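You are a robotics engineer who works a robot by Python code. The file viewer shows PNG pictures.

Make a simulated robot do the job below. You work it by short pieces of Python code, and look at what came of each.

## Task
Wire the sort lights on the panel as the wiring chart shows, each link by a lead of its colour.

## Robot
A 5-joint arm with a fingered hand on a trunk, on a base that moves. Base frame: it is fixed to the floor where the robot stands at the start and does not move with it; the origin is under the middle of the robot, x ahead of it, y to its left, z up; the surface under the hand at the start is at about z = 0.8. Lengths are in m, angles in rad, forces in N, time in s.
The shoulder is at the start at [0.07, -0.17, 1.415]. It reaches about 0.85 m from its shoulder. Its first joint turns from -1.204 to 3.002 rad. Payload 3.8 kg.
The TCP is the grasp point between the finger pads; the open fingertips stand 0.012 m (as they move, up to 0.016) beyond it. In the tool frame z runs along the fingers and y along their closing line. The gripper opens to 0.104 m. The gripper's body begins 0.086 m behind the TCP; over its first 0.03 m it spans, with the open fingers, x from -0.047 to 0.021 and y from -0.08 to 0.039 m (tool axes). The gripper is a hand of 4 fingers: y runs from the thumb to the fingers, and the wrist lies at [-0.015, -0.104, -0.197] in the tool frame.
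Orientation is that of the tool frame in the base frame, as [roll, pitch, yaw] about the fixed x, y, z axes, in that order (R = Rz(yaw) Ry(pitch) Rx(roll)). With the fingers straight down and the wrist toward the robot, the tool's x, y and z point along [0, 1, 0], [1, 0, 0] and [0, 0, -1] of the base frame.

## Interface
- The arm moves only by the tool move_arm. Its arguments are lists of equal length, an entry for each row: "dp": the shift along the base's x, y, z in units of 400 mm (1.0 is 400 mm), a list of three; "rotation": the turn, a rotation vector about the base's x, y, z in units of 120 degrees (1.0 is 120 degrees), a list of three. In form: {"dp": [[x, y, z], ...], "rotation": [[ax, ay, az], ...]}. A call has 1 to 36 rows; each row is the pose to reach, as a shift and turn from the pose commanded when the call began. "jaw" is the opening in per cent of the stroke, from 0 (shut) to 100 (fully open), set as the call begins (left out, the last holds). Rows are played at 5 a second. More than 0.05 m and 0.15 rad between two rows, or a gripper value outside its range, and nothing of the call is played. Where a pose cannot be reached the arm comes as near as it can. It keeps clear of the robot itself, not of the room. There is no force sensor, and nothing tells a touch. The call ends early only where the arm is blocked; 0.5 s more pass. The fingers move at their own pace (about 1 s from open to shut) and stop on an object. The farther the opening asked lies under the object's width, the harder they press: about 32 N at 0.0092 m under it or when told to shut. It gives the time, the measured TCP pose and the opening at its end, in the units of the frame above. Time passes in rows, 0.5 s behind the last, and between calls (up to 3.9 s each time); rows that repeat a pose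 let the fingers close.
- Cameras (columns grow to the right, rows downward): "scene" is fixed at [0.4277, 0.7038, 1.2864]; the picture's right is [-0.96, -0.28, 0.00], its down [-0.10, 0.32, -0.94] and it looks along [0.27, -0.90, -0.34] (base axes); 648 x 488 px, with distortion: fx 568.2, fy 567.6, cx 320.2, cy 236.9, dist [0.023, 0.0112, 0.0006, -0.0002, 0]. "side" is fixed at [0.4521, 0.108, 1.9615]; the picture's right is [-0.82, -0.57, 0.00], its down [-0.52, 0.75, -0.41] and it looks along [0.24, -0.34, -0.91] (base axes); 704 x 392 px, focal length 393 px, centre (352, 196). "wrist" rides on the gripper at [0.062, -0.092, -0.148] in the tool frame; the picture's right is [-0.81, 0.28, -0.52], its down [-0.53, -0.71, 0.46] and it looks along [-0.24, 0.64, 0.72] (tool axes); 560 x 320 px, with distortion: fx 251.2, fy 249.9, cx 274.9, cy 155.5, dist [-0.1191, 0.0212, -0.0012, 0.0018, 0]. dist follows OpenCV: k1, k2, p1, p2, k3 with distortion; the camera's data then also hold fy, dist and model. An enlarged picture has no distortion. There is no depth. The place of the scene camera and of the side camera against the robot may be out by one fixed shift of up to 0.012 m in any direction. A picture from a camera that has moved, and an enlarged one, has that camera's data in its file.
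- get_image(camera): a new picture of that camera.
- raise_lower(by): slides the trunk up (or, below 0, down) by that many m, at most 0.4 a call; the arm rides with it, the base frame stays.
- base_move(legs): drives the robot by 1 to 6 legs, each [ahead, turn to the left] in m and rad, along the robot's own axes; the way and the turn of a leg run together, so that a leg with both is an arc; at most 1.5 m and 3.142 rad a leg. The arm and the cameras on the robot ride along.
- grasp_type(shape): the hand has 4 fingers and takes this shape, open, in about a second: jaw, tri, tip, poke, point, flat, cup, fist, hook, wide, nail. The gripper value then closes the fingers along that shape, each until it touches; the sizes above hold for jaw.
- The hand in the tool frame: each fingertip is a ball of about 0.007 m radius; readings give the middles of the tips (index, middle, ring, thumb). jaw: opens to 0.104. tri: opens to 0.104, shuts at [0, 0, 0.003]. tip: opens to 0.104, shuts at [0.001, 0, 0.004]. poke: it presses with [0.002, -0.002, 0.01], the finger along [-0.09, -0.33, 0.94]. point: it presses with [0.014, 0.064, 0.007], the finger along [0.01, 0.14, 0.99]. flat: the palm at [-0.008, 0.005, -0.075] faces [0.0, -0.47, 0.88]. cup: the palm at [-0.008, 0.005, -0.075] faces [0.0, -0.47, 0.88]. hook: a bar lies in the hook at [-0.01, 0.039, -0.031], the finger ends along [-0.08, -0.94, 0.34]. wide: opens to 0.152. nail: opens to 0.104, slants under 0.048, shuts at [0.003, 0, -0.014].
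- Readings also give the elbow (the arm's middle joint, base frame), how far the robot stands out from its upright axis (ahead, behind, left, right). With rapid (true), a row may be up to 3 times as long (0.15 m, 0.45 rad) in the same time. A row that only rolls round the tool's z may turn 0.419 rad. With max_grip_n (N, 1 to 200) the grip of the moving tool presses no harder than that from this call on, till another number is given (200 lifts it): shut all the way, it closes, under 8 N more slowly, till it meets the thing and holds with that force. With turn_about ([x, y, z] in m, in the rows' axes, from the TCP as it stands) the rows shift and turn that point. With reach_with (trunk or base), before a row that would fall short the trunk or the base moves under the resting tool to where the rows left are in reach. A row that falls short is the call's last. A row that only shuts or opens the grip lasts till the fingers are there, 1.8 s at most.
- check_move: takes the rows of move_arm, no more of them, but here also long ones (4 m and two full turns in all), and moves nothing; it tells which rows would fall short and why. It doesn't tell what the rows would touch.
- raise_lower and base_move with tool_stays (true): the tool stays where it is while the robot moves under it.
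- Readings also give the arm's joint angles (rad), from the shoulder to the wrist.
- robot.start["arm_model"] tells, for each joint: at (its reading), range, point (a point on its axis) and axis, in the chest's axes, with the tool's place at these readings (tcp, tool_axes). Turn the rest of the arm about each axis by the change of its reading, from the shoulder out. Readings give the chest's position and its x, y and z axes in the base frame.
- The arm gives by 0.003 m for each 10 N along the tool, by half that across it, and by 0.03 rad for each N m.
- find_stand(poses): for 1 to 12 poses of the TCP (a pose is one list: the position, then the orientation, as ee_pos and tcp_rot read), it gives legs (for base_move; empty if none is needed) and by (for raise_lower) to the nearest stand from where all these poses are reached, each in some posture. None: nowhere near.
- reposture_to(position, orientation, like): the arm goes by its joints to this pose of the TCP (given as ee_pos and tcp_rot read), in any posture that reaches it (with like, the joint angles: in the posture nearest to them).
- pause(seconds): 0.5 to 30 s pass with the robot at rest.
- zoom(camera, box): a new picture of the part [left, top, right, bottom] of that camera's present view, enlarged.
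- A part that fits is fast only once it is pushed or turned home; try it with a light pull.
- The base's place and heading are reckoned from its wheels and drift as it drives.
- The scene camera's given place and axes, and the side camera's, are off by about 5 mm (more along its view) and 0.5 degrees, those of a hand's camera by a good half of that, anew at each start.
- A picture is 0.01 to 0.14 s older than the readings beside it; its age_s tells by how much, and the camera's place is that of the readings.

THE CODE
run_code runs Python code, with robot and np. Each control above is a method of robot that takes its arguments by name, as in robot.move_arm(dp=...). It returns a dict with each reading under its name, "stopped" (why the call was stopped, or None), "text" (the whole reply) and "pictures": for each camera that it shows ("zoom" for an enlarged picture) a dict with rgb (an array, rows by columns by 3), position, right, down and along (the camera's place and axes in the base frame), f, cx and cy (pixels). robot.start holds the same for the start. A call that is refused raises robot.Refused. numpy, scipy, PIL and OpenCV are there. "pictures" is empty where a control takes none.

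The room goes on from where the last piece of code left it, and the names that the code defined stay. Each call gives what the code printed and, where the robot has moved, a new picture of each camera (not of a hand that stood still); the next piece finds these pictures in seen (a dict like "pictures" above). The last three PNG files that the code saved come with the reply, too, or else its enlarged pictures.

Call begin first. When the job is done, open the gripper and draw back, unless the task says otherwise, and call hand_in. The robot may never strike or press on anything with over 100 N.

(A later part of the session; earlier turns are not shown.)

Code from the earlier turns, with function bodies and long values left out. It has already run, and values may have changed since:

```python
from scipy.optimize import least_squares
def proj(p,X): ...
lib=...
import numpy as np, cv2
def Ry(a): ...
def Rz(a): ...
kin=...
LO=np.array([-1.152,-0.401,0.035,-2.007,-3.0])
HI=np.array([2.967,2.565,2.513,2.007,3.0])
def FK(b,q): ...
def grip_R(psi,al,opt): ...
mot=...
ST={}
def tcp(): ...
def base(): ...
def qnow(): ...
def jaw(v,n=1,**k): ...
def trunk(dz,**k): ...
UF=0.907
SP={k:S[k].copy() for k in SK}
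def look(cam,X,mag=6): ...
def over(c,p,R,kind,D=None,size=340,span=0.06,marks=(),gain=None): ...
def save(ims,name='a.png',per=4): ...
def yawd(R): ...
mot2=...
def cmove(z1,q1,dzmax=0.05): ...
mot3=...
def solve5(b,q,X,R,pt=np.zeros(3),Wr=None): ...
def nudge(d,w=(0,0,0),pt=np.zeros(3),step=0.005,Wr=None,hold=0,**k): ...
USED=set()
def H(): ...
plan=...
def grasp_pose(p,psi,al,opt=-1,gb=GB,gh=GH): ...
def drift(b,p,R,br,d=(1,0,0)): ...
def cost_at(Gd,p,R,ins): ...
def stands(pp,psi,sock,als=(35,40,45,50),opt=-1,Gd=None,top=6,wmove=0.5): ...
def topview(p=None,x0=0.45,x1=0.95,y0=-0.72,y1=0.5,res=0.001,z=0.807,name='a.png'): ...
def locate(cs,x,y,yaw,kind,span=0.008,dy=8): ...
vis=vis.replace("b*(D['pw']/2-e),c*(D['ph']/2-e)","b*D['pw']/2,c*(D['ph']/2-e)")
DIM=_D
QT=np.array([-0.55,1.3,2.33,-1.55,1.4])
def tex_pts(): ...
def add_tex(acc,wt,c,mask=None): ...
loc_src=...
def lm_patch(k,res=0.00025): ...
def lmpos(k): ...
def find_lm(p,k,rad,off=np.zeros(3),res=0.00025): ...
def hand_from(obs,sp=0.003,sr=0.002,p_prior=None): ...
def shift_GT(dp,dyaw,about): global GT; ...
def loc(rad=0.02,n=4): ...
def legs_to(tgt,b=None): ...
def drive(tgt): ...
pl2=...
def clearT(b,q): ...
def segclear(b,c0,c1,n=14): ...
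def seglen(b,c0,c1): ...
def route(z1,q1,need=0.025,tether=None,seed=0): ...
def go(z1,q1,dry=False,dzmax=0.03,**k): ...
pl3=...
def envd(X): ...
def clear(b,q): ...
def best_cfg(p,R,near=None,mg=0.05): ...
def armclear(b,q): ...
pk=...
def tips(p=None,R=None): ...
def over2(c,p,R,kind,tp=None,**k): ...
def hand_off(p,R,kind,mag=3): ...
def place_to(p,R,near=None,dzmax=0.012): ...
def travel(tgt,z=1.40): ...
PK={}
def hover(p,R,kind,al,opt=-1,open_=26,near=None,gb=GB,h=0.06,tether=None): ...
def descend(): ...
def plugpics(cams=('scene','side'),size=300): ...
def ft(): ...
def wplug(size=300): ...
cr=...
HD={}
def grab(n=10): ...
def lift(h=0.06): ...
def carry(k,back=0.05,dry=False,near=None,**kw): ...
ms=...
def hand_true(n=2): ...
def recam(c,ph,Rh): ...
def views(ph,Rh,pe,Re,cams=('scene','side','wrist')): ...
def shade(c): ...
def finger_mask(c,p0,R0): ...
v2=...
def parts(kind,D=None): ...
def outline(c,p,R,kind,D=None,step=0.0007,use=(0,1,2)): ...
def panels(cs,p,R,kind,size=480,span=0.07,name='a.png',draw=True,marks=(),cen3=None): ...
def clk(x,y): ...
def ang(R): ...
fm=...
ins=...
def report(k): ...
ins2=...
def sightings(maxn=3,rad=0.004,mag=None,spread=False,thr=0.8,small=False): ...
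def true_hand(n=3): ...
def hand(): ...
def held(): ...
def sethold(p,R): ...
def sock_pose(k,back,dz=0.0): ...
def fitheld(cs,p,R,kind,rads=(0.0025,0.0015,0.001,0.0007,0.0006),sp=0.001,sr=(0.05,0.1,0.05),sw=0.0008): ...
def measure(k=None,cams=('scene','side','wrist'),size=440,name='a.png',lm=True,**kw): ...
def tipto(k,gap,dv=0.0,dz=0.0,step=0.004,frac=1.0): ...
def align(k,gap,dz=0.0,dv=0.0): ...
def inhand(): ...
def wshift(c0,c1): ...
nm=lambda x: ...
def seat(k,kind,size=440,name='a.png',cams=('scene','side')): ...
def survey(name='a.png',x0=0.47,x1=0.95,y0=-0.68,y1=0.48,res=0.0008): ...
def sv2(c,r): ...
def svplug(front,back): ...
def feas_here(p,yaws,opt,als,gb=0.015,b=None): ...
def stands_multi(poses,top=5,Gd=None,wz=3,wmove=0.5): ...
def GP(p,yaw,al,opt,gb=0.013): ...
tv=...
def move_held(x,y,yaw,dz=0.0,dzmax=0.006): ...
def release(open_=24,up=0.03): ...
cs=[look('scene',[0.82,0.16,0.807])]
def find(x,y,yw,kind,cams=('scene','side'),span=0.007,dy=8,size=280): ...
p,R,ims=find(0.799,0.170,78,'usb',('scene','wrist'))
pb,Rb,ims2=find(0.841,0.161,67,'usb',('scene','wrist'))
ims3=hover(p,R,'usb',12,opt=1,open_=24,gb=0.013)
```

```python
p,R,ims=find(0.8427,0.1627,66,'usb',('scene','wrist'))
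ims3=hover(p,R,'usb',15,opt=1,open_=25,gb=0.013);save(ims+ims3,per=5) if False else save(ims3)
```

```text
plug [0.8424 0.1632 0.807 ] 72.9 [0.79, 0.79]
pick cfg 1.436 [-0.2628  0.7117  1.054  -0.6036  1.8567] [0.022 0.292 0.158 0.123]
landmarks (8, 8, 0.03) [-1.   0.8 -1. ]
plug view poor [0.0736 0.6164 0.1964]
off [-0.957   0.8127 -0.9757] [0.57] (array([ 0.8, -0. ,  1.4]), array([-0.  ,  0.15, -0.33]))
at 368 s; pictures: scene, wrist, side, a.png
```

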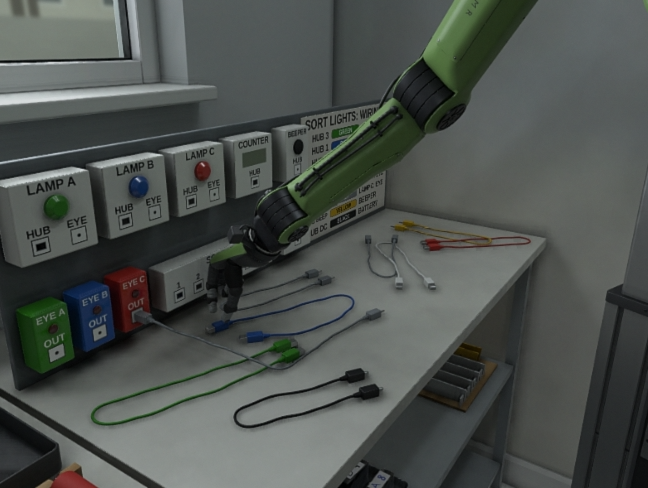

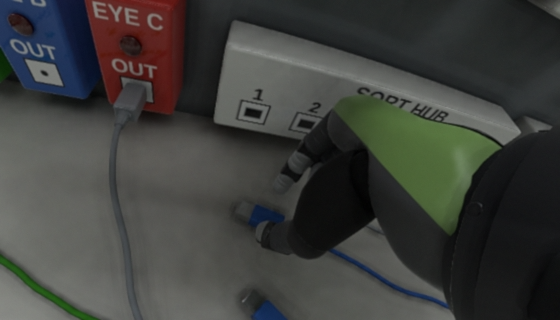

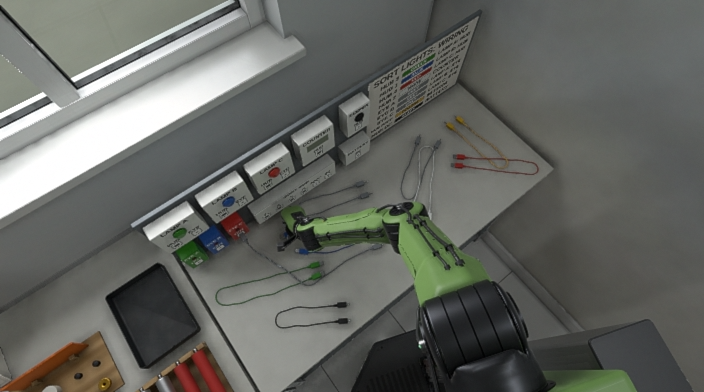

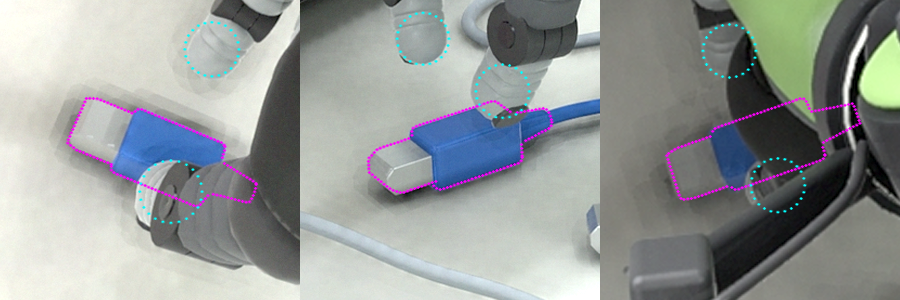

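```python
descend();grab(8);lift(0.025)
move_held(0.834,0.137,15,0.025,0.02);move_held(0.834,0.137,15,0.006,0.02);trunk(0.8075-held()[0][2]);print(ft(),held()[0])
release(24,0.04)
QS=np.array([-0.55,1.3,2.33,-1.55,1.4]);go(1.42,QT);survey()
```

```text
down (array([-0.1, -0.5, -0.1]), array([0.07, 0.  , 0.26]))
w 8.2 index [1.4 9.9 3.9] thumb [  0.3 -14.5   2.4]
w 9.5 index [1.4 9.9 3.9] thumb [  0.2 -13.5   2.7] [0.8337 0.1369 0.8078]
at 391 s; pictures: scene, wrist, side, a.png
```

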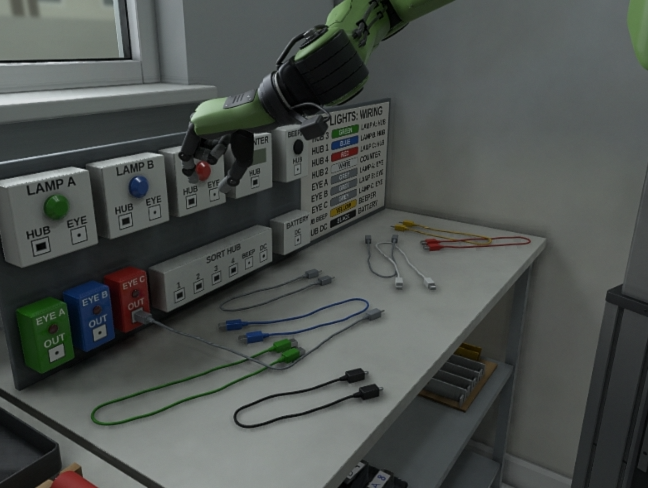

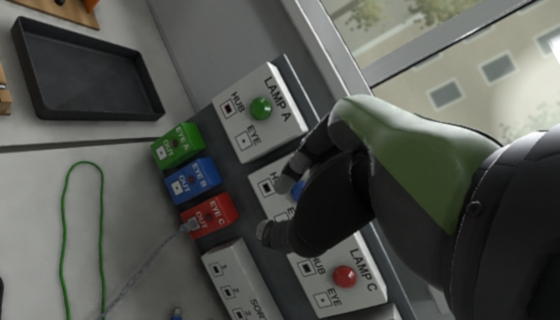

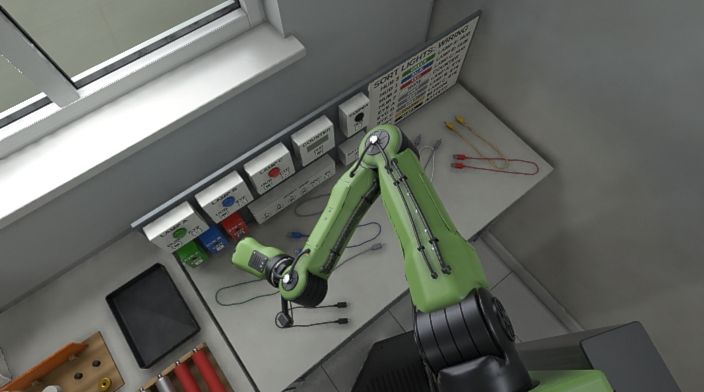

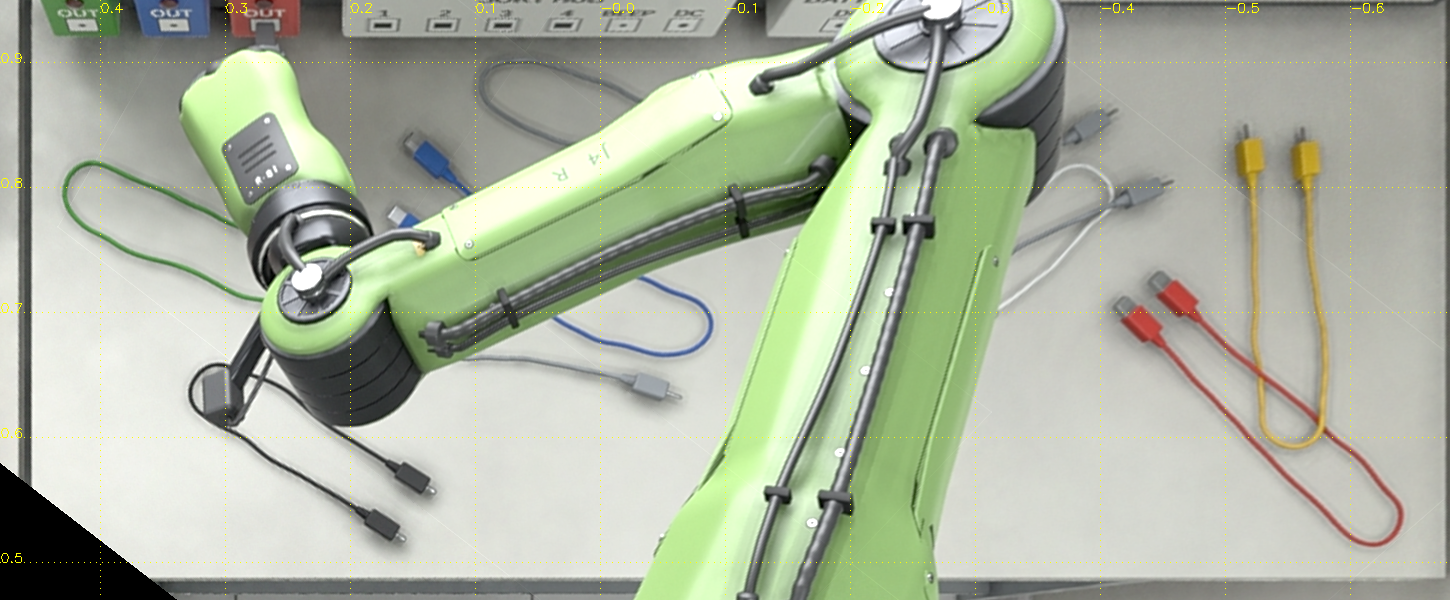

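```python
open('lib_all.py','w').write('\n'.join([lib,kin,mot,vis,mot2,mot3,plan,loc_src,pl2,pl3,pk,tv,cr,ms,fm,v2,ins,ins2]))
p,R,ims=find(0.793,-0.128,-108,'jack',('scene',),0.004,4);save(ims)
stands(p,np.radians(yawd(R)),'EB',als=(45,50),top=5);
```

```text
plug [ 0.7927 -0.1279  0.807 ] -108.4 [0.85]
1.16 al 50 stand 0.18 0.03 65 | pick z 1.33 q [-0.27  0.81  1.25 -1.64  1.09] | plug z 1.10 q [-0.8   2.2   1.77 -0.58  1.32] drift 0.7
1.23 al 50 stand 0.18 0.09 60 | pick z 1.33 q [-0.32  0.84  1.28 -1.58  1.07] | plug z 1.08 q [-0.7   2.12  1.86 -0.56  1.17] drift 0.7
1.26 al 50 stand 0.18 -0.03 75 | pick z 1.38 q [-0.2   0.73  0.95 -1.51  1.17] | plug z 1.13 q [-0.87  2.07  1.65 -0.6   1.32] drift 0.7
1.43 al 50 stand 0.18 0.15 50 | pick z 1.27 q [-0.3   0.92  1.45 -1.63  0.94] | plug z 1.03 q [-0.61  2.28  1.91 -0.45  1.23] drift 0.9
1.54 al 50 stand 0.18 0.03 75 | pick z 1.41 q [-0.23  0.71  0.78 -1.31  1.2 ] | plug z 1.38 q [ 0.01  0.69  1.08 -0.26 -0.26] drift 1.4
at 391 s; pictures: a.png
```

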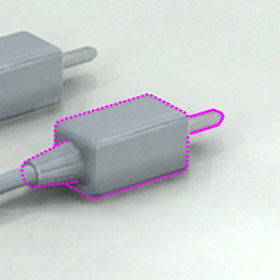

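```python
travel((base()[0],base()[1],60))
stands(p,np.radians(yawd(R)),'EB',als=(50,),Gd=np.zeros((0,3)))
save(hover(p,R,'jack',50))
```

```text
legs [[0.0, -0.164]]
loc (20, 20, 0.02) shift [ 0.9 -0.5 -0.6] [-0.16 -0.01 -0.15]
loc (16, 16, 0.02) shift [-0.1  0.1 -0.7] [-0.17 -0.03 -0.02]
tcp [0.7575 0.1651 1.0788] base [0.1745 0.0869 1.4009] hd 59.8 q [-0.553  1.302  2.327 -1.546  1.401] w 0.0263
1.15 al 50 stand 0.17 0.09 60 (here) | pick z 1.32 q [-0.3   0.85  1.27 -1.58  1.05] | plug z 1.08 q [-0.71  2.15  1.84 -0.54  1.2 ] drift 0.8
pick cfg 1.323 [-0.3014  0.8465  1.2703 -1.5775  1.0532] [0.022 0.229 0.129 0.093]
landmarks (3, 3, 0.03) [-0.4  0.1  0.2]
off [-0.2295 -0.6846 -0.2577] [0.78] (array([-1.8,  0. , -0.9]), array([-0.01, -0.14,  0.25]))
at 402 s; pictures: scene, wrist, side, a.png
```

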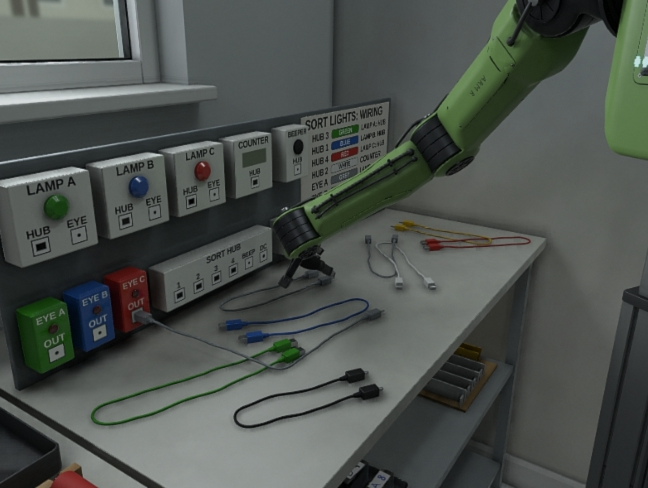

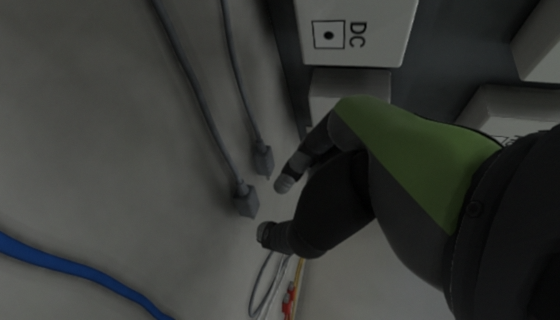

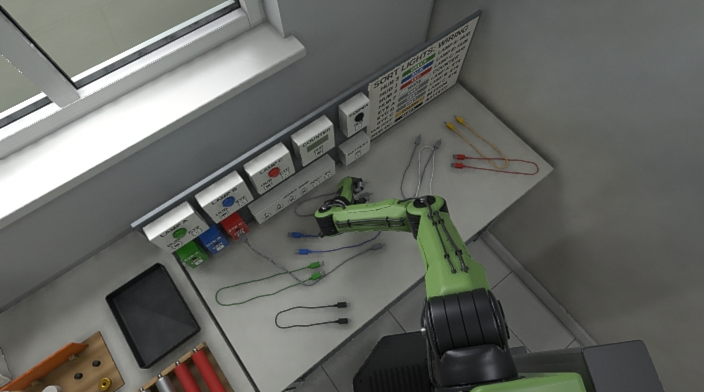

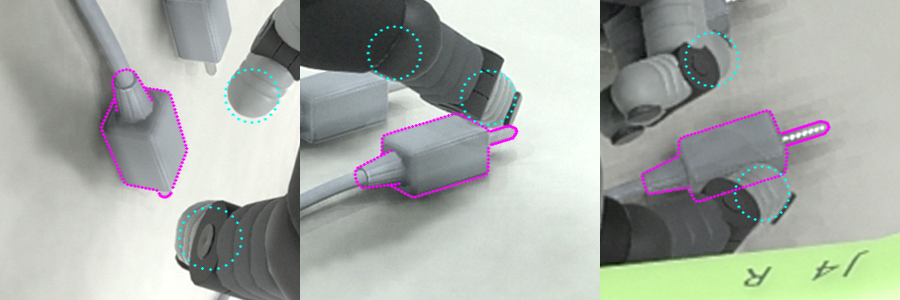

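```python
cr2=r'''
def pre_cfg(k,back=0.045,yaw=8,pitch=0,dz=0.0,near=None):
    p,R=sock_pose(k,0.008);z,q=best_cfg(p,R,near);b=np.r_[base()[:3],z];pt=HD['P']
    Rn=Rz(np.radians(yaw))@Ry(np.radians(-pitch))@R;X=SP[k]+[-back,0,dz]-HD['off']
    try:
        z2,q2=best_cfg(X-Rn@pt,Rn,q)
        if abs(z2-z)<0.09 and np.abs(q2-q).max()<0.5: return z2,q2
    except RuntimeError: pass
    return z,solve5(b,q,X,Rn,pt)[0]
def carry(k,back=0.045,over_=0.06,yaw=8,pitch=0,dry=False,near=None,**kw):
    z,q=pre_cfg(k,back,yaw,pitch,near=near);print('pre',round(z,3),q);o=min(over_,1.484-z)
    ok=go(z+o,q,dry=dry,**kw)
    if ok and not dry: ok=cmove(z,q)
    return ok
def grab(n=10):
    p0,R0=tcp();HD.update(P=R0.T@(PK['p']-p0-PK['off']),R=R0.T@PK['R'],kind=PK['kind'],al=PK['al'],off=PK['off'].copy(),w=np.zeros(3))
    jaw(0,5,max_grip_n=6);jaw(0,3,max_grip_n=n);print(ft())
'''
exec(cr2)
descend();grab(10);lift(0.13);print(ft());carry('EB',dry=True,over_=0.08);save([wplug()])
```

```text
down (array([0. , 1.7, 0.7]), array([ 0.18,  0.24, -0.19]))
w 11.2 index [ 0.9 12.5  4.1] thumb [  0.5 -13.4   2.5]
w 11.2 index [ 0.9 12.5  4.1] thumb [  0.5 -13.4   2.5]
pre 1.083 [-0.5999  2.0024  1.9557 -0.5093  0.9681]
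Traceback (most recent call last):
  File "code71", line 21, in <module>
    descend();grab(10);lift(0.13);print(ft());carry('EB',dry=True,over_=0.08);save([wplug()])
                                              ~~~~~^^^^^^^^^^^^^^^^^^^^^^^^^^
RuntimeError: no route
at 410 s; pictures: scene, wrist, side
```

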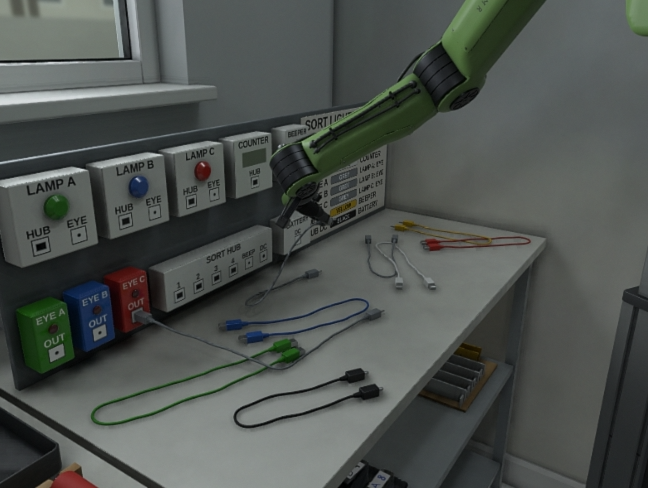

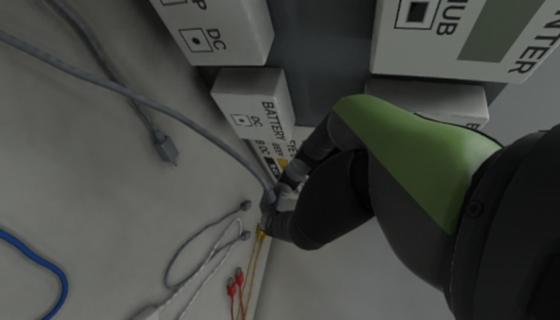

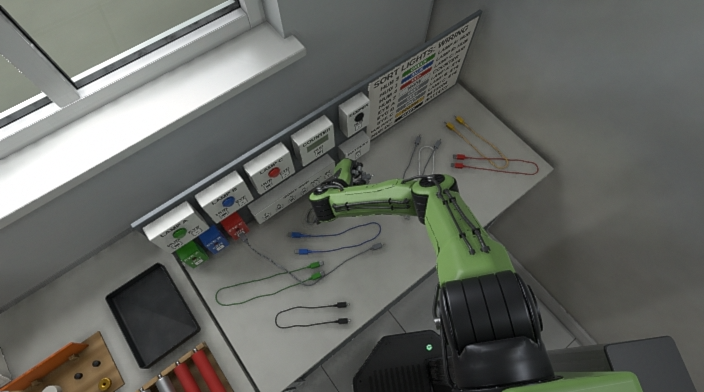

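```python
gp_src=r'''
def plan_path(z1,q1,via=(),ds=0.04,umax=0.80,zmin=None):
    b=base();c0=np.r_[b[3],qnow()];c1=np.r_[z1,q1];B=lambda c:np.r_[b[:3],c[0]]
    p0=FK(B(c0),c0[1:])[0];p1=FK(B(c1),c1[1:])[0];via=[np.array(v,float) for v in via]
    if not via and np.linalg.norm(p1-p0)>0.12:
        for s in(0.25,0.75):
            m=p0+(p1-p0)*s;m[0]=min(m[0],umax);m[2]=max(m[2],zmin or 0.87);via.append(m)
    P=np.array([p0]+via+[p1]);L=np.r_[0,np.cumsum(np.linalg.norm(np.diff(P,axis=0),axis=1)+1e-6)]
    n=int(max(2,np.ceil(L[-1]/ds),np.ceil(np.abs(c1-c0)[1:].max()/0.2),np.ceil(abs(c1[0]-c0[0])/0.03)));out=[];d=np.zeros(6);Wt=np.array([5,1,1,1,1.3,1.3])
    for i in range(1,n):
        s=i/n;X=np.array([np.interp(s*L[-1],L,P[:,j]) for j in range(3)]);ref=c0+(c1-c0)*s
        def f(c): return np.r_[(FK(B(c),c[1:])[0]-X)*100,(c-ref)*Wt,max(0,0.03-clear(B(c),c[1:]))*150*min(1,5*s,5*(1-s))]
        lo=np.r_[0.93,LO+0.06];hi=np.r_[1.483,HI-0.06]
        c=least_squares(f,np.clip(ref+d,lo+1e-4,hi-1e-4),bounds=(lo,hi),max_nfev=20).x;d=c-ref;out.append(c)
    out.append(c1);cs=[c0]+out
    cl=min(clear(B(a+(e-a)*s),(a+(e-a)*s)[1:]) for a,e in zip(cs[:-1],cs[1:]) for s in(0.5,1))
    return out,cl,np.array([FK(B(c),c[1:])[0] for c in out]),min(clear(B(c),c[1:]) for c in(c0,c1))
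def go(z1,q1,dry=False,dzmax=0.04,**k):
    cs,cl,P,ce=plan_path(z1,q1,**k)
    if dry or cl<min(0.018,ce-0.002):
        b=base();print('clear %.3f'%cl);print(P.T.round(2));print('lean of z',[int(np.degrees(np.arccos(-FK(np.r_[b[:3],c[0]],c[1:])[1][2,2]))) for c in cs])
        if not dry: raise RuntimeError('path not clear')
        return True
    for c in cs:
        if not cmove(c[0],c[1:],dzmax): return False
    return True
'''
exec(gp_src)
carry('EB',dry=True,over_=0.08,via=[(0.79,0.0,0.97),(0.80,0.25,0.97)])
```

```text
pre 1.083 [-0.5999  2.0024  1.9557 -0.5093  0.9681]
clear 0.047
[[ 0.8   0.79  0.79  0.79  0.79  0.79  0.8   0.8   0.8   0.81  0.83  0.84]
 [-0.07 -0.04  0.    0.04  0.08  0.12  0.16  0.19  0.23  0.27  0.3   0.33]
 [ 0.95  0.96  0.97  0.97  0.97  0.97  0.97  0.97  0.97  0.96  0.95  0.94]]
lean of z [46, 43, 40, 37, 36, 36, 37, 38, 39, 41, 45, 49]
at 410 s; pictures: none, as the robot has not moved
```

```python
carry('EB',over_=0.08,via=[(0.79,0.0,0.97),(0.80,0.25,0.97)]);print(ft())
measure('EB',sp=0.002,sr=(0.08,0.15,0.08),rads=(0.004,0.003,0.002,0.0012,0.0008,0.0006),size=400);print(inhand())
```

```text
pre 1.083 [-0.5999  2.0024  1.9557 -0.5093  0.9681]
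w 9.0 index [ 1.  12.2  2.9] thumb [  0.8 -13.2   2.6]
moved in hand [-1.4 -1.   0.9] [ 0.3 -2.6 -1.4] ['80/88(pin 41)', '99/106(pin 67)', '70/81(pin 0)'] wrist off [ 1.2 -0.3  1.1]
tip-socket (u,v,z) mm [-31.8   0.7   2.1] face [-45.7  -0.9   1.5] yaw 6.2 nose-up 2.5 roll -0.1
P [-7.7 -0.2 16.2]  yaw -1.2 nose-up 2.7 roll 0.3
at 442 s; pictures: scene, wrist, side, a.png
```

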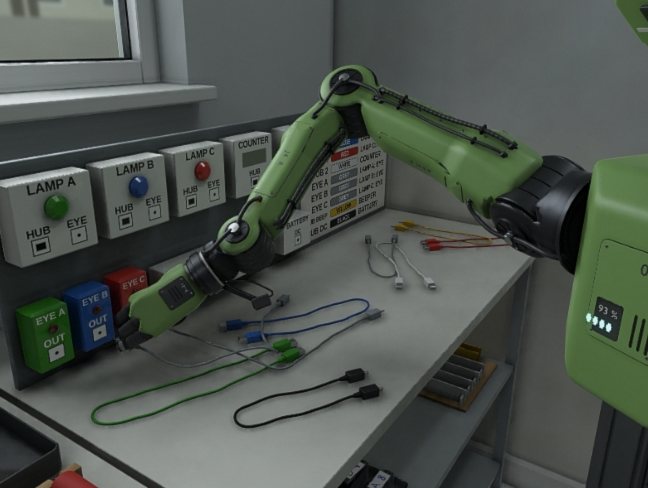

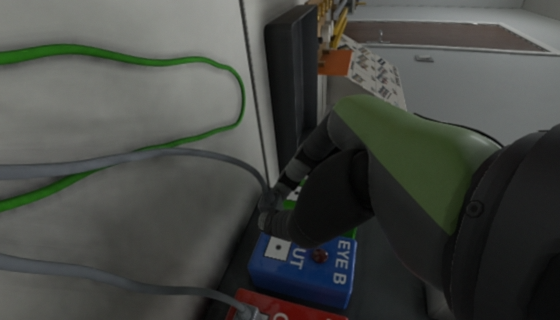

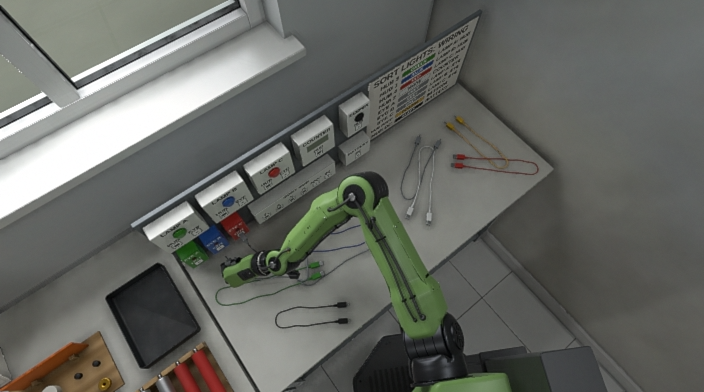

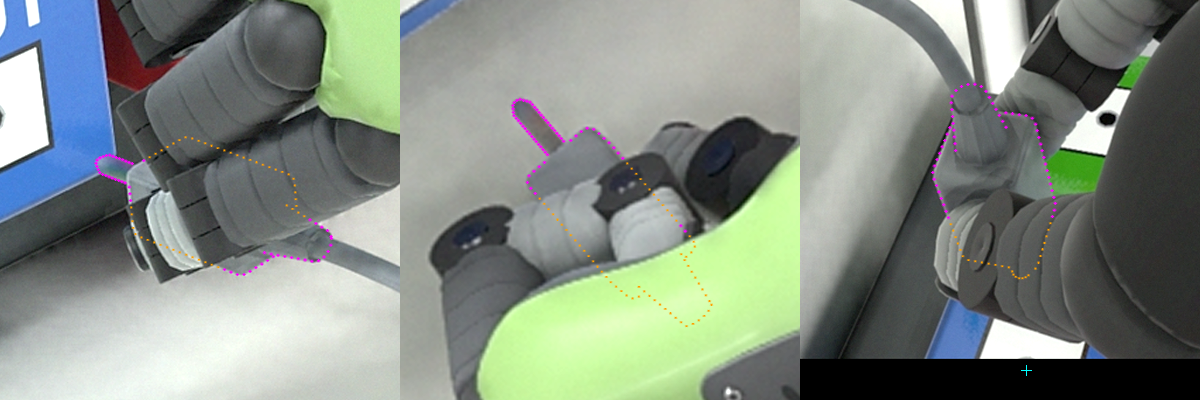

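```python
auto=r'''
import io,contextlib
def quiet(f,*a,**k):
    with contextlib.redirect_stdout(io.StringIO()) as s: r=f(*a,**k)
    for l in s.getvalue().split('\n'):
        if l.startswith(('!!','STOP','joint','short')): print(l)
    HD['log']=s.getvalue();return r
def tiperr(k): p,R=held();return p+DIM[HD['kind']]['pl']*R[:,0]-SP[k]
def line(k,tag=''):
    p,R=held();m=[l for l in HD.get('log','').split('\n') if l.startswith('moved')]
    print(tag,'tip',np.round(tiperr(k)*1e3,1),'face %.1f'%((p-SP[k])[0]*1e3),ang(R),'|',m[-1][14:].split('wrist')[0] if m else '','LM' if 'landmarks' in HD.get('log','') else '')
TIGHT=dict(sp=0.0005,sr=(0.012,0.02,0.012),rads=(0.002,0.0012,0.0008,0.0006),size=400)
LOOSE=dict(sp=0.002,sr=(0.05,0.08,0.05),size=400)
def enter(k,tol=0.0005):
    align(k,0.006);quiet(measure,k,**TIGHT);line(k,'aligned')
    for gap in(0.004,0.0028,0.002,0.0015):
        tipto(k,gap);quiet(measure,k,**TIGHT);line(k,'near');e=tiperr(k)
        if abs(e[1])<tol and abs(e[2])<1.5*tol: break
    if abs(e[1])>2*tol or abs(e[2])>3*tol: print('not lined up');return False
    P0_=HD['P'].copy();HD['cmd']=tiperr(k)[0];d=0.005-e[0];tipto(k,-0.005,step=0.002);HD['cmd']=0.005
    quiet(measure,k,**LOOSE);line(k,'entered');e=tiperr(k)
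    return e[0]>0.0022 and np.hypot(e[1],e[2])<0.0016
def push(k,n=14,over_=0.006):
    jaw(0,3,max_grip_n=n);pl=DIM[HD['kind']]['pl'];end=pl-0.001+over_;last=tiperr(k)[0]
    while HD['cmd']<end-1e-4:
        d=min(0.005,end-HD['cmd']) if HD['cmd']<pl-0.003 else min(0.003,end-HD['cmd'])
        nudge([d,0,0],pt=HD['P'],step=0.002,hold=1);HD['cmd']+=d;quiet(measure,k,**LOOSE);line(k,'cmd %.0f'%(HD['cmd']*1e3));e=tiperr(k)
        if np.hypot(e[1],e[2])>0.002: print('off line');return False
        if e[0]>pl-0.0016 and e[0]-last<0.0005: return True
        last=e[0]
    return tiperr(k)[0]>pl-0.0016
def letgo(k,open_=25):
    lag=max(0,HD['cmd']-tiperr(k)[0]-0.002)
    if lag>0.001: nudge([-lag,0,0],pt=HD['P'],step=0.002)
    jaw(open_,4);nudge([-0.010,0,0.014],step=0.006);lift(0.03);nudge([-0.03,-0.02,0.005],step=0.01);USED.add(k)
'''
exec(auto)
ok=enter('EB');print(ok)
```

```text
aligned tip [-6.5  0.2 -0.7] face -20.4 yaw 1.0 nose-up 1.3 roll 0.4 | [0.1 0.3 0.2] [-0.3 -0.2  0.7] ['49/57(pin 2)', '59/82(pin 50)', '76/86(pin 0)']  
near tip [-3.2  0.   0.2] face -17.2 yaw 0.5 nose-up 0.4 roll 0.8 | [-0.   0.  -0.1] [-0.4  0.3  0. ] ['51/56(pin 3)', '60/89(pin 56)', '74/84(pin 0)']  
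entered tip [0.3 3.1 1.3] face -13.7 yaw 0.2 nose-up -0.8 roll -0.4 | [-2.1 -1.2  0.4] [-0.8  0.9 -0.1] ['49/56(pin 0)', '24/27(pin 21)', '74/83(pin 0)']  
False
at 445 s; pictures: scene, wrist, side, a.png
```

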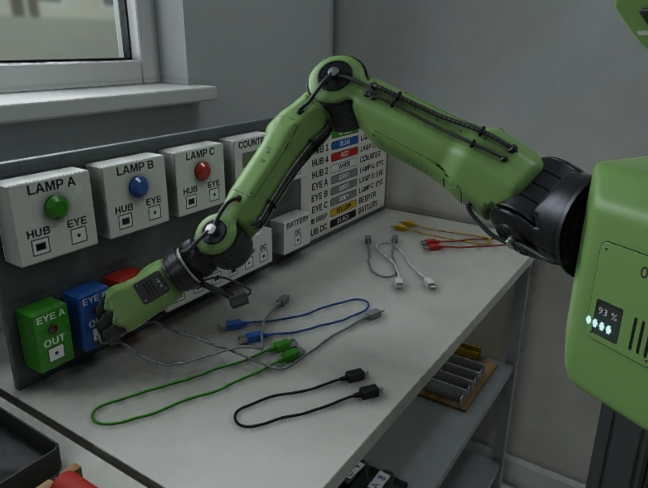

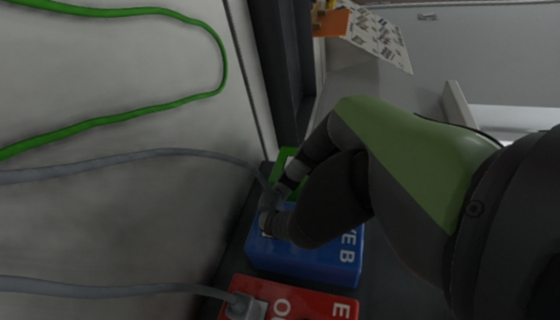

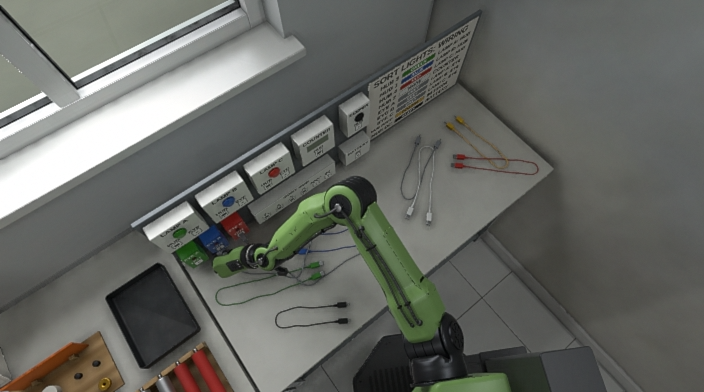

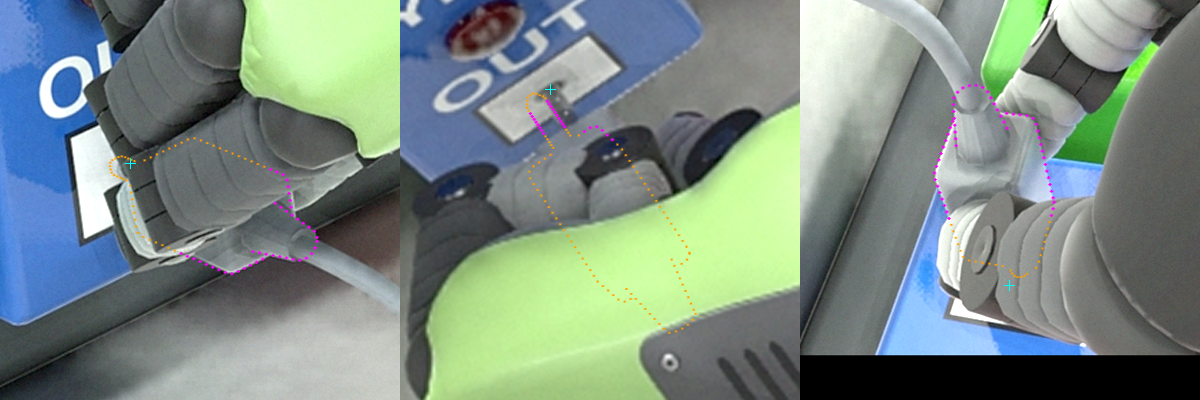

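```python
cs=HD['cs'];pe,Re=held();e=tiperr('EB');d=np.array([0.0038,0,0])-e
cs2=[dict(c,position=c['position']+d-np.array([0.0021,0.0012,-0.0004])) if c['cam']=='wrist' else c for c in cs]
p_,R_,cs3,q,wo=fitheld(cs2,pe+d,Re,'jack',rads=(0.0012,0.0008,0.0006),sw=0.001);print((p_+0.014*R_[:,0]-SP['EB'])*1e3,ang(R_),q,wo*1e3)
ims=panels(cs3,p_,R_,'jack',size=400,name=None,marks=[SP['EB']]);ims+=panels(cs3[1:2],p_,R_,'jack',size=400,span=0.035,name=None,draw=False,cen3=SP['EB']);save(ims)
```

```text
[ 3.286  -0.4013  0.7679] yaw -1.6 nose-up 0.2 roll -0.3 ['43/55(pin 0)', '20/46(pin 11)', '78/86(pin 0)'] [0.0785 0.8819 0.3509]
at 445 s; pictures: a.png
```

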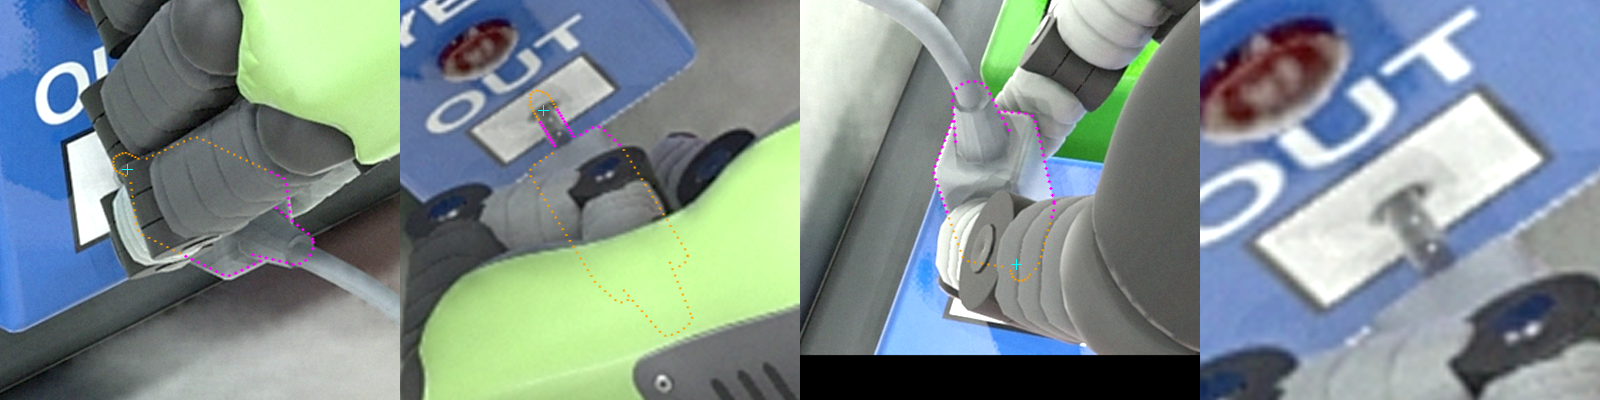

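```python
ins2=ins2.replace("sr=(0.05,0.1,0.05),sw=0.0008):","sr=(0.05,0.1,0.05),sw=0.0008,axis=None):").replace("return np.concatenate(r+[w2/sw,","if axis is not None: r.append((p2+0.5*DIM[kind]['pl']*R2[:,0]-axis)[1:]/0.0003)\n            return np.concatenate(r+[w2/sw,")
exec(ins2);exec(cr2)
auto=auto.replace("quiet(measure,k,**LOOSE)","quiet(measure,k,axis=SP[k],**LOOSE)").replace("LOOSE=dict(sp=0.002,sr=(0.05,0.08,0.05),size=400)","LOOSE=dict(sp=0.0015,sr=(0.03,0.04,0.03),rads=(0.002,0.0015,0.001,0.0007,0.0006),size=400)")
exec(auto)
HD['off']=HD['off']+d-np.array([0.0021,0.0012,-0.0004])+wo;sethold(p_,R_);print(HD['off'],inhand())
ok=push('EB');print(ok)
```

```text
[ 0.0009 -0.0018 -0.0004] P [-7.6 -0.8 15.6]  yaw -2.5 nose-up 2.8 roll -1.2
cmd 10 tip [7.3 0.1 0.1] face -6.7 yaw -0.2 nose-up 0.9 roll -1.6 | [-1.   0.9 -1.6] [-1.  -0.9  1.6] ['28/48(pin 0)', '10/14(pin 2)', '56/84(pin 0)']  
cmd 15 tip [ 9.1 -0.1  0.6] face -4.9 yaw 0.0 nose-up 3.1 roll -3.1 | [-0.7  0.1 -0.5] [-1.3 -2.4  0.3] ['20/48(pin 0)', '5/8(pin 0)', '80/90(pin 0)']  
cmd 18 tip [ 7.9 -0.1  0.6] face -6.1 yaw -0.5 nose-up 4.4 roll -2.8 | [-1.1 -0.6  0.4] [ 0.4 -1.3 -0.5] ['40/65(pin 0)', '2/5(pin 0)', '78/89(pin 0)']  
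cmd 19 tip [ 7.1 -0.1  0.3] face -6.8 yaw -1.1 nose-up 4.2 roll -2.5 | [-0.8 -0.7  0.1] [ 0.5  0.3 -0.5] ['58/71(pin 0)', '0/6(pin 0)', '81/89(pin 0)']  
False
at 449 s; pictures: scene, wrist, side, a.png
```

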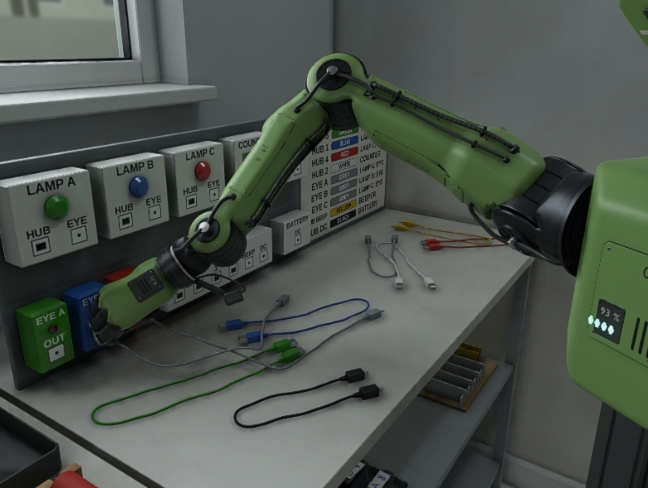

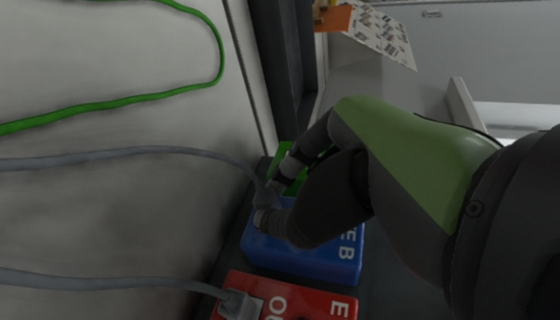

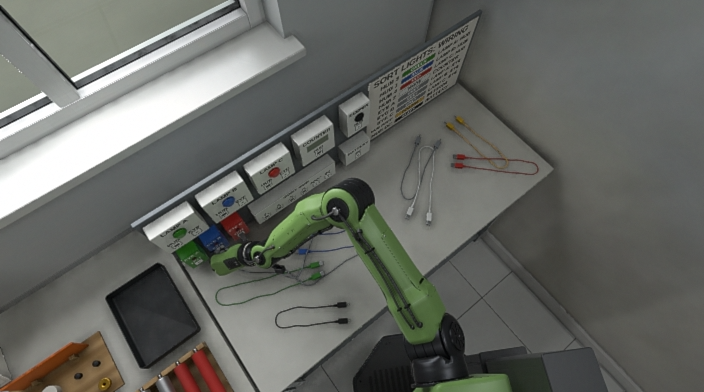

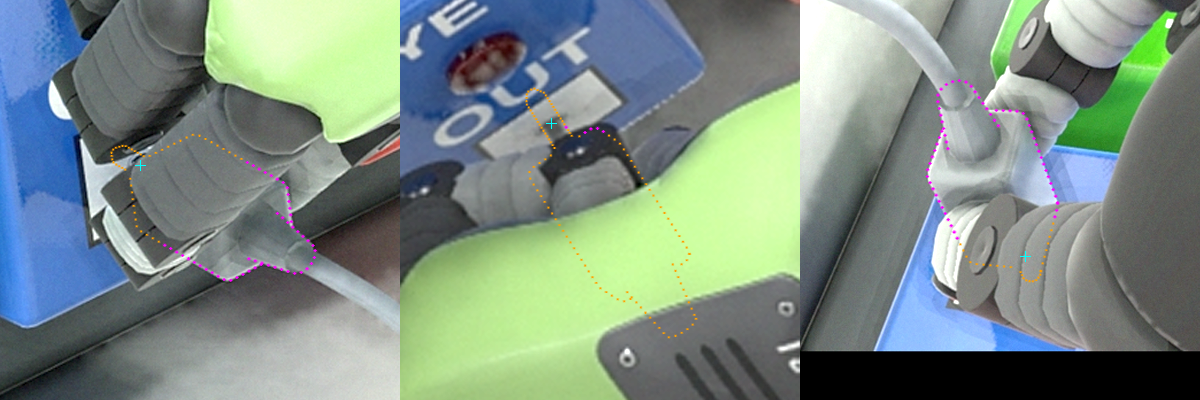

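```python
print(ft(),'hand',ang(hand()[1]@grip_R(0,np.radians(50),-1).T),inhand(),hand()[0]-SP['EB'])
for d in ([0,-0.002,0.003],[0.001,-0.002,0.003]):
    nudge(d,pt=HD['P'],step=0.002,hold=1);HD['cmd']+=d[0];quiet(measure,'EB',axis=SP['EB'],**LOOSE);line('EB');print(ft(),'hand',ang(hand()[1]@grip_R(0,np.radians(50),-1).T),inhand(),hand()[0]-SP['EB'])
```

```text
w 11.0 index [ 6.6 10.2  4.1] thumb [  4.1 -13.3   3.3] hand yaw 0.7 nose-up -3.0 roll 0.2 P [-3.9 -1.1 14. ]  yaw -1.8 nose-up 7.2 roll -2.6 [-0.0197  0.0011  0.006 ]
 tip [ 8.9  0.1 -0.1] face -5.1 yaw 1.1 nose-up 0.5 roll -1.9 | [-0.6  0.3 -0.9] [0.1 3.9 2. ] ['51/65(pin 0)', '0/4(pin 0)', '82/92(pin 0)']  
w 11.1 index [ 6.3 11.1  4. ] thumb [  4.1 -13.3   3.3] hand yaw 0.9 nose-up -2.8 roll 0.7 P [-2.8 -0.8 14.2]  yaw 0.2 nose-up 3.3 roll -2.6 [-0.0174  0.0004  0.0074]
 tip [10.8  0.1 -0.1] face -3.2 yaw 1.5 nose-up -3.1 roll 4.8 | [-2.7  0.9 -1.2] [6.  4.  0.3] ['42/72(pin 0)', '0/0(pin 0)', '86/96(pin 0)']  
w 10.2 index [17.1 10.3  2.9] thumb [  6.2 -11.    2.2] hand yaw 1.0 nose-up -2.5 roll 1.3 P [-0.1  0.1 13.1]  yaw 0.5 nose-up -0.6 roll 3.4 [-0.0128 -0.0007  0.0094]
at 452 s; pictures: scene, wrist, side, a.png
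```

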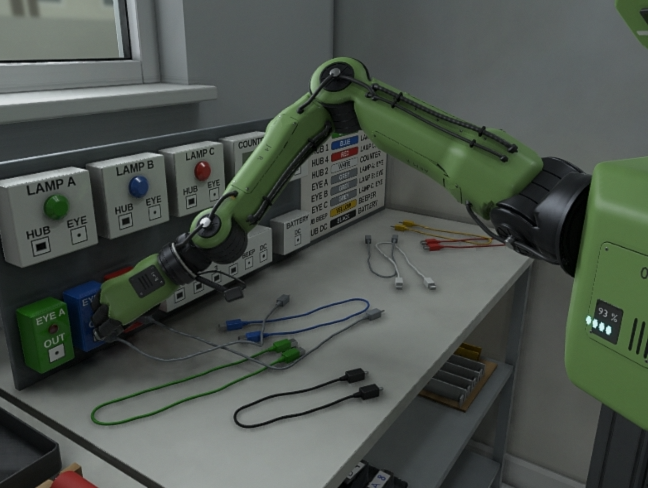

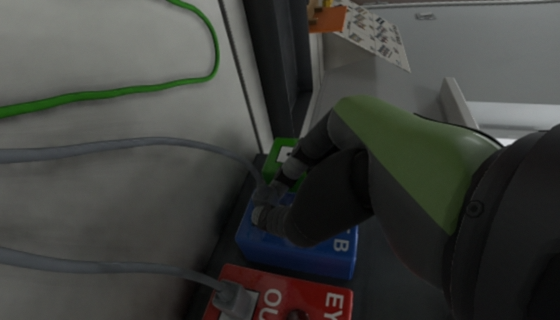

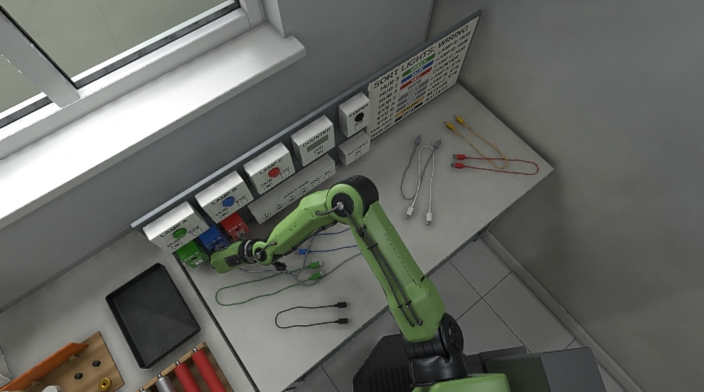

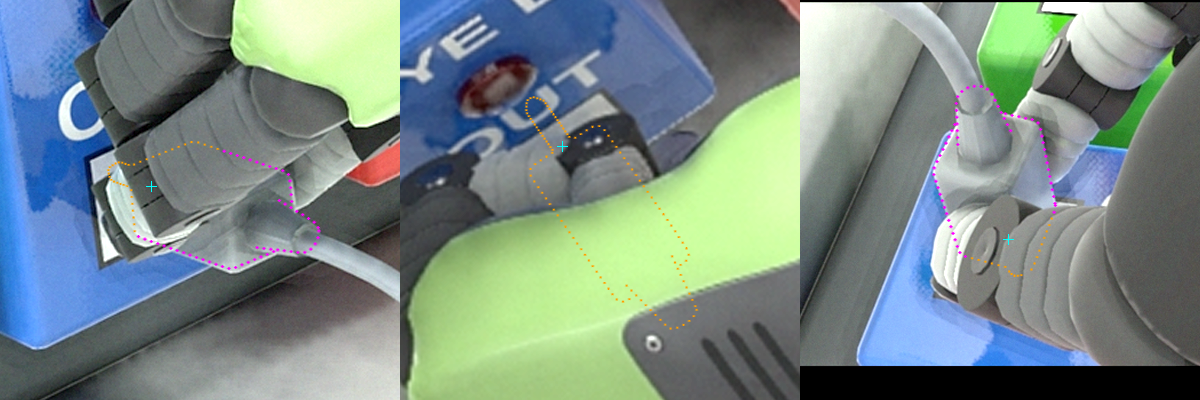

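```python
nudge([-0.007,0.002,-0.003],pt=HD['P'],step=0.004);print(ft())
jaw(26,4);print(ft(),hand()[0]-SP['EB'])
nudge([-0.012,0,0.014],step=0.006);lift(0.025);USED.add('EB')
def seat(k,kind,size=360,name='a.png',cams=('scene','side'),gaps=(0.001,0.004,0.007)):
    cs=[look(c,SP[k]-[0.014,0,0],6 if c!='wrist' else 3.5) for c in cams];ph,Rh=tcp();best=None
    for c in cs:
        finger_mask(c,ph,Rh);Q=proj(c,np.array([[x,SP[k][1]+a,SP[k][2]+b] for x in(UF,UF+0.02) for a in(-.006,.006) for b in(-.004,.004)]))
        cv2.fillConvexPoly(c['mask'],cv2.convexHull(Q.astype(np.int32)),0)
    for g in gaps:
        p,R,c2,q,wo=fitheld(cs,SP[k]-[g,0,0],np.eye(3),kind,sp=0.003,sr=(0.1,0.04,0.04),axis=SP[k],rads=(0.002,0.0012,0.0008,0.0006));s=sum(int(x.split('/')[0]) for x in q)
        if best is None or s>best[0]: best=(s,p,R,c2,q)
    s,p,R,cs,q=best;print(k,'face',np.round((p-SP[k])*1e3,1),ang(R),q);HD['seat']=(p,R)
    return panels(cs,p,R,kind,size=size,span=0.06,name=name)
seat('EB','jack',cams=('scene','side','wrist'));
```

```text
w 10.2 index [ 0.7 11.9  3.9] thumb [  4.8 -12.8   2.9]
w 28.6 index [-0.3 21.   3.6] thumb [ -0.3 -21.4   3. ] [-0.0184 -0.0008  0.0058]
EB face [-5.1 -0.   0.2] yaw 0.5 nose-up -1.1 roll 3.7 ['98/106(pin 0)', '0/0(pin 0)', '67/99(pin 0)']
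at 457 s; pictures: scene, wrist, side, a.png
```

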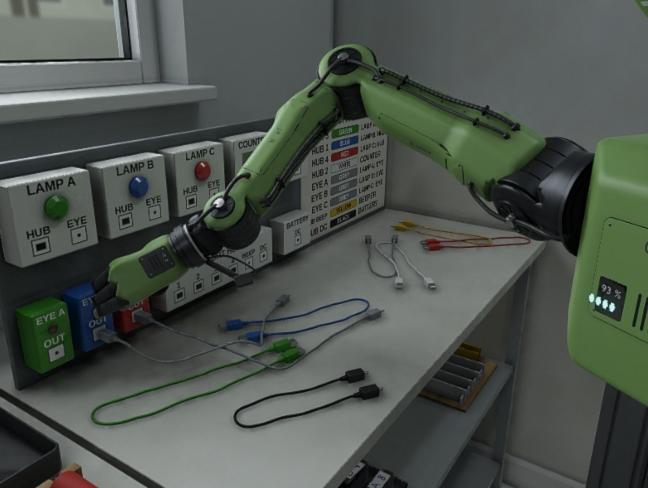

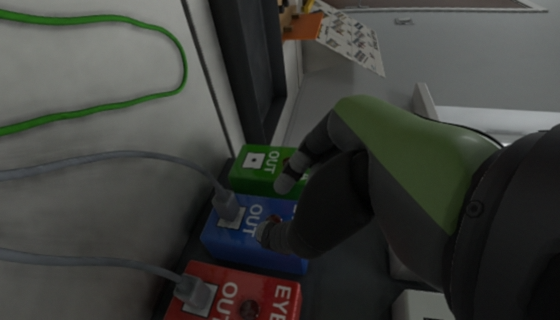

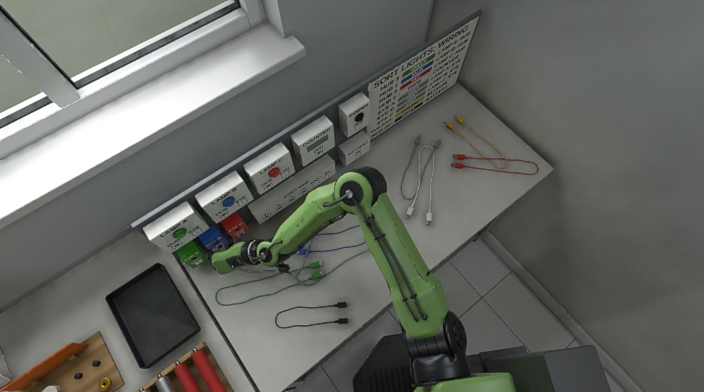

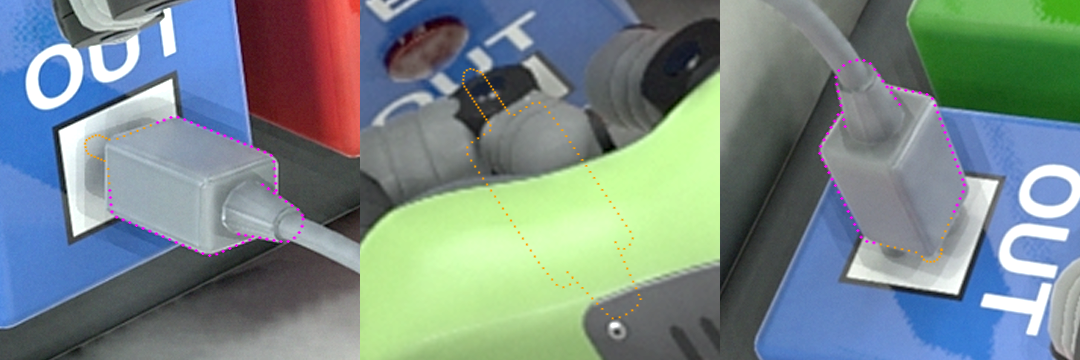

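```python
rs=r'''
def regrip(k,kind,al=68,gb=0.017,open_=27):
    p,R=HD['seat'];p=np.array([p[0],SP[k][1],SP[k][2]]);gp,gR=grasp_pose(p,0,np.radians(al),-1,gb,0.0);off=HD['off']
    z,q=best_cfg(gp-off,gR,qnow());print('regrip cfg',round(z,3),q,armclear(np.r_[base()[:3],z],q),'drift %.1f'%drift(np.r_[base()[:3],z],gp-off,gR,int(q[1]>np.pi/2)))
    jaw(open_);cmove(z+0.028,q,0.015)
    t=true_hand()
    if t is not None and t[2][0]>=3: off=t[0];print('landmarks',t[2],np.round(off*1e3,1))
    PK.update(p=p,R=np.eye(3),kind=kind,gp=gp,gR=gR,al=al,off=off);descend()
def press(k,n=16,steps=(0.004,0.003,0.003,0.002)):
    grab(n);quiet(measure,k,axis=SP[k],**LOOSE);line(k,'held');HD['cmd']=tiperr(k)[0];pl=DIM[HD['kind']]['pl'];last=-1
    for d in steps:
        nudge([d,0,0.15*d],pt=HD['P'],step=0.002,hold=1);HD['cmd']+=d;quiet(measure,k,axis=SP[k],**LOOSE);line(k,'cmd %.0f'%(HD['cmd']*1e3));print('   ',ft());e=tiperr(k)
        T=np.array(ST['fingertips'])
        if max(abs(T[0,0]),abs(T[3,0]))>0.008: print('fingers give');break
        if e[0]>pl-0.0016 and HD['cmd']-e[0]>0.005: break
'''
exec(rs)
regrip('EB','jack');save(plugpics(('scene',),400)+[wplug(400)])
```

```text
regrip cfg 0.994 [-0.5341  2.0984  1.9979 -0.8288  0.9157] [0.031 0.163 0.135 0.092] drift 0.6
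landmarks (3, 3, 0.05) [ 1.7 -0.5  0.7]
down (array([0.7, 0.2, 0.2]), array([-0.23,  0.1 ,  0.05]))
at 469 s; pictures: scene, wrist, side, a.png
```

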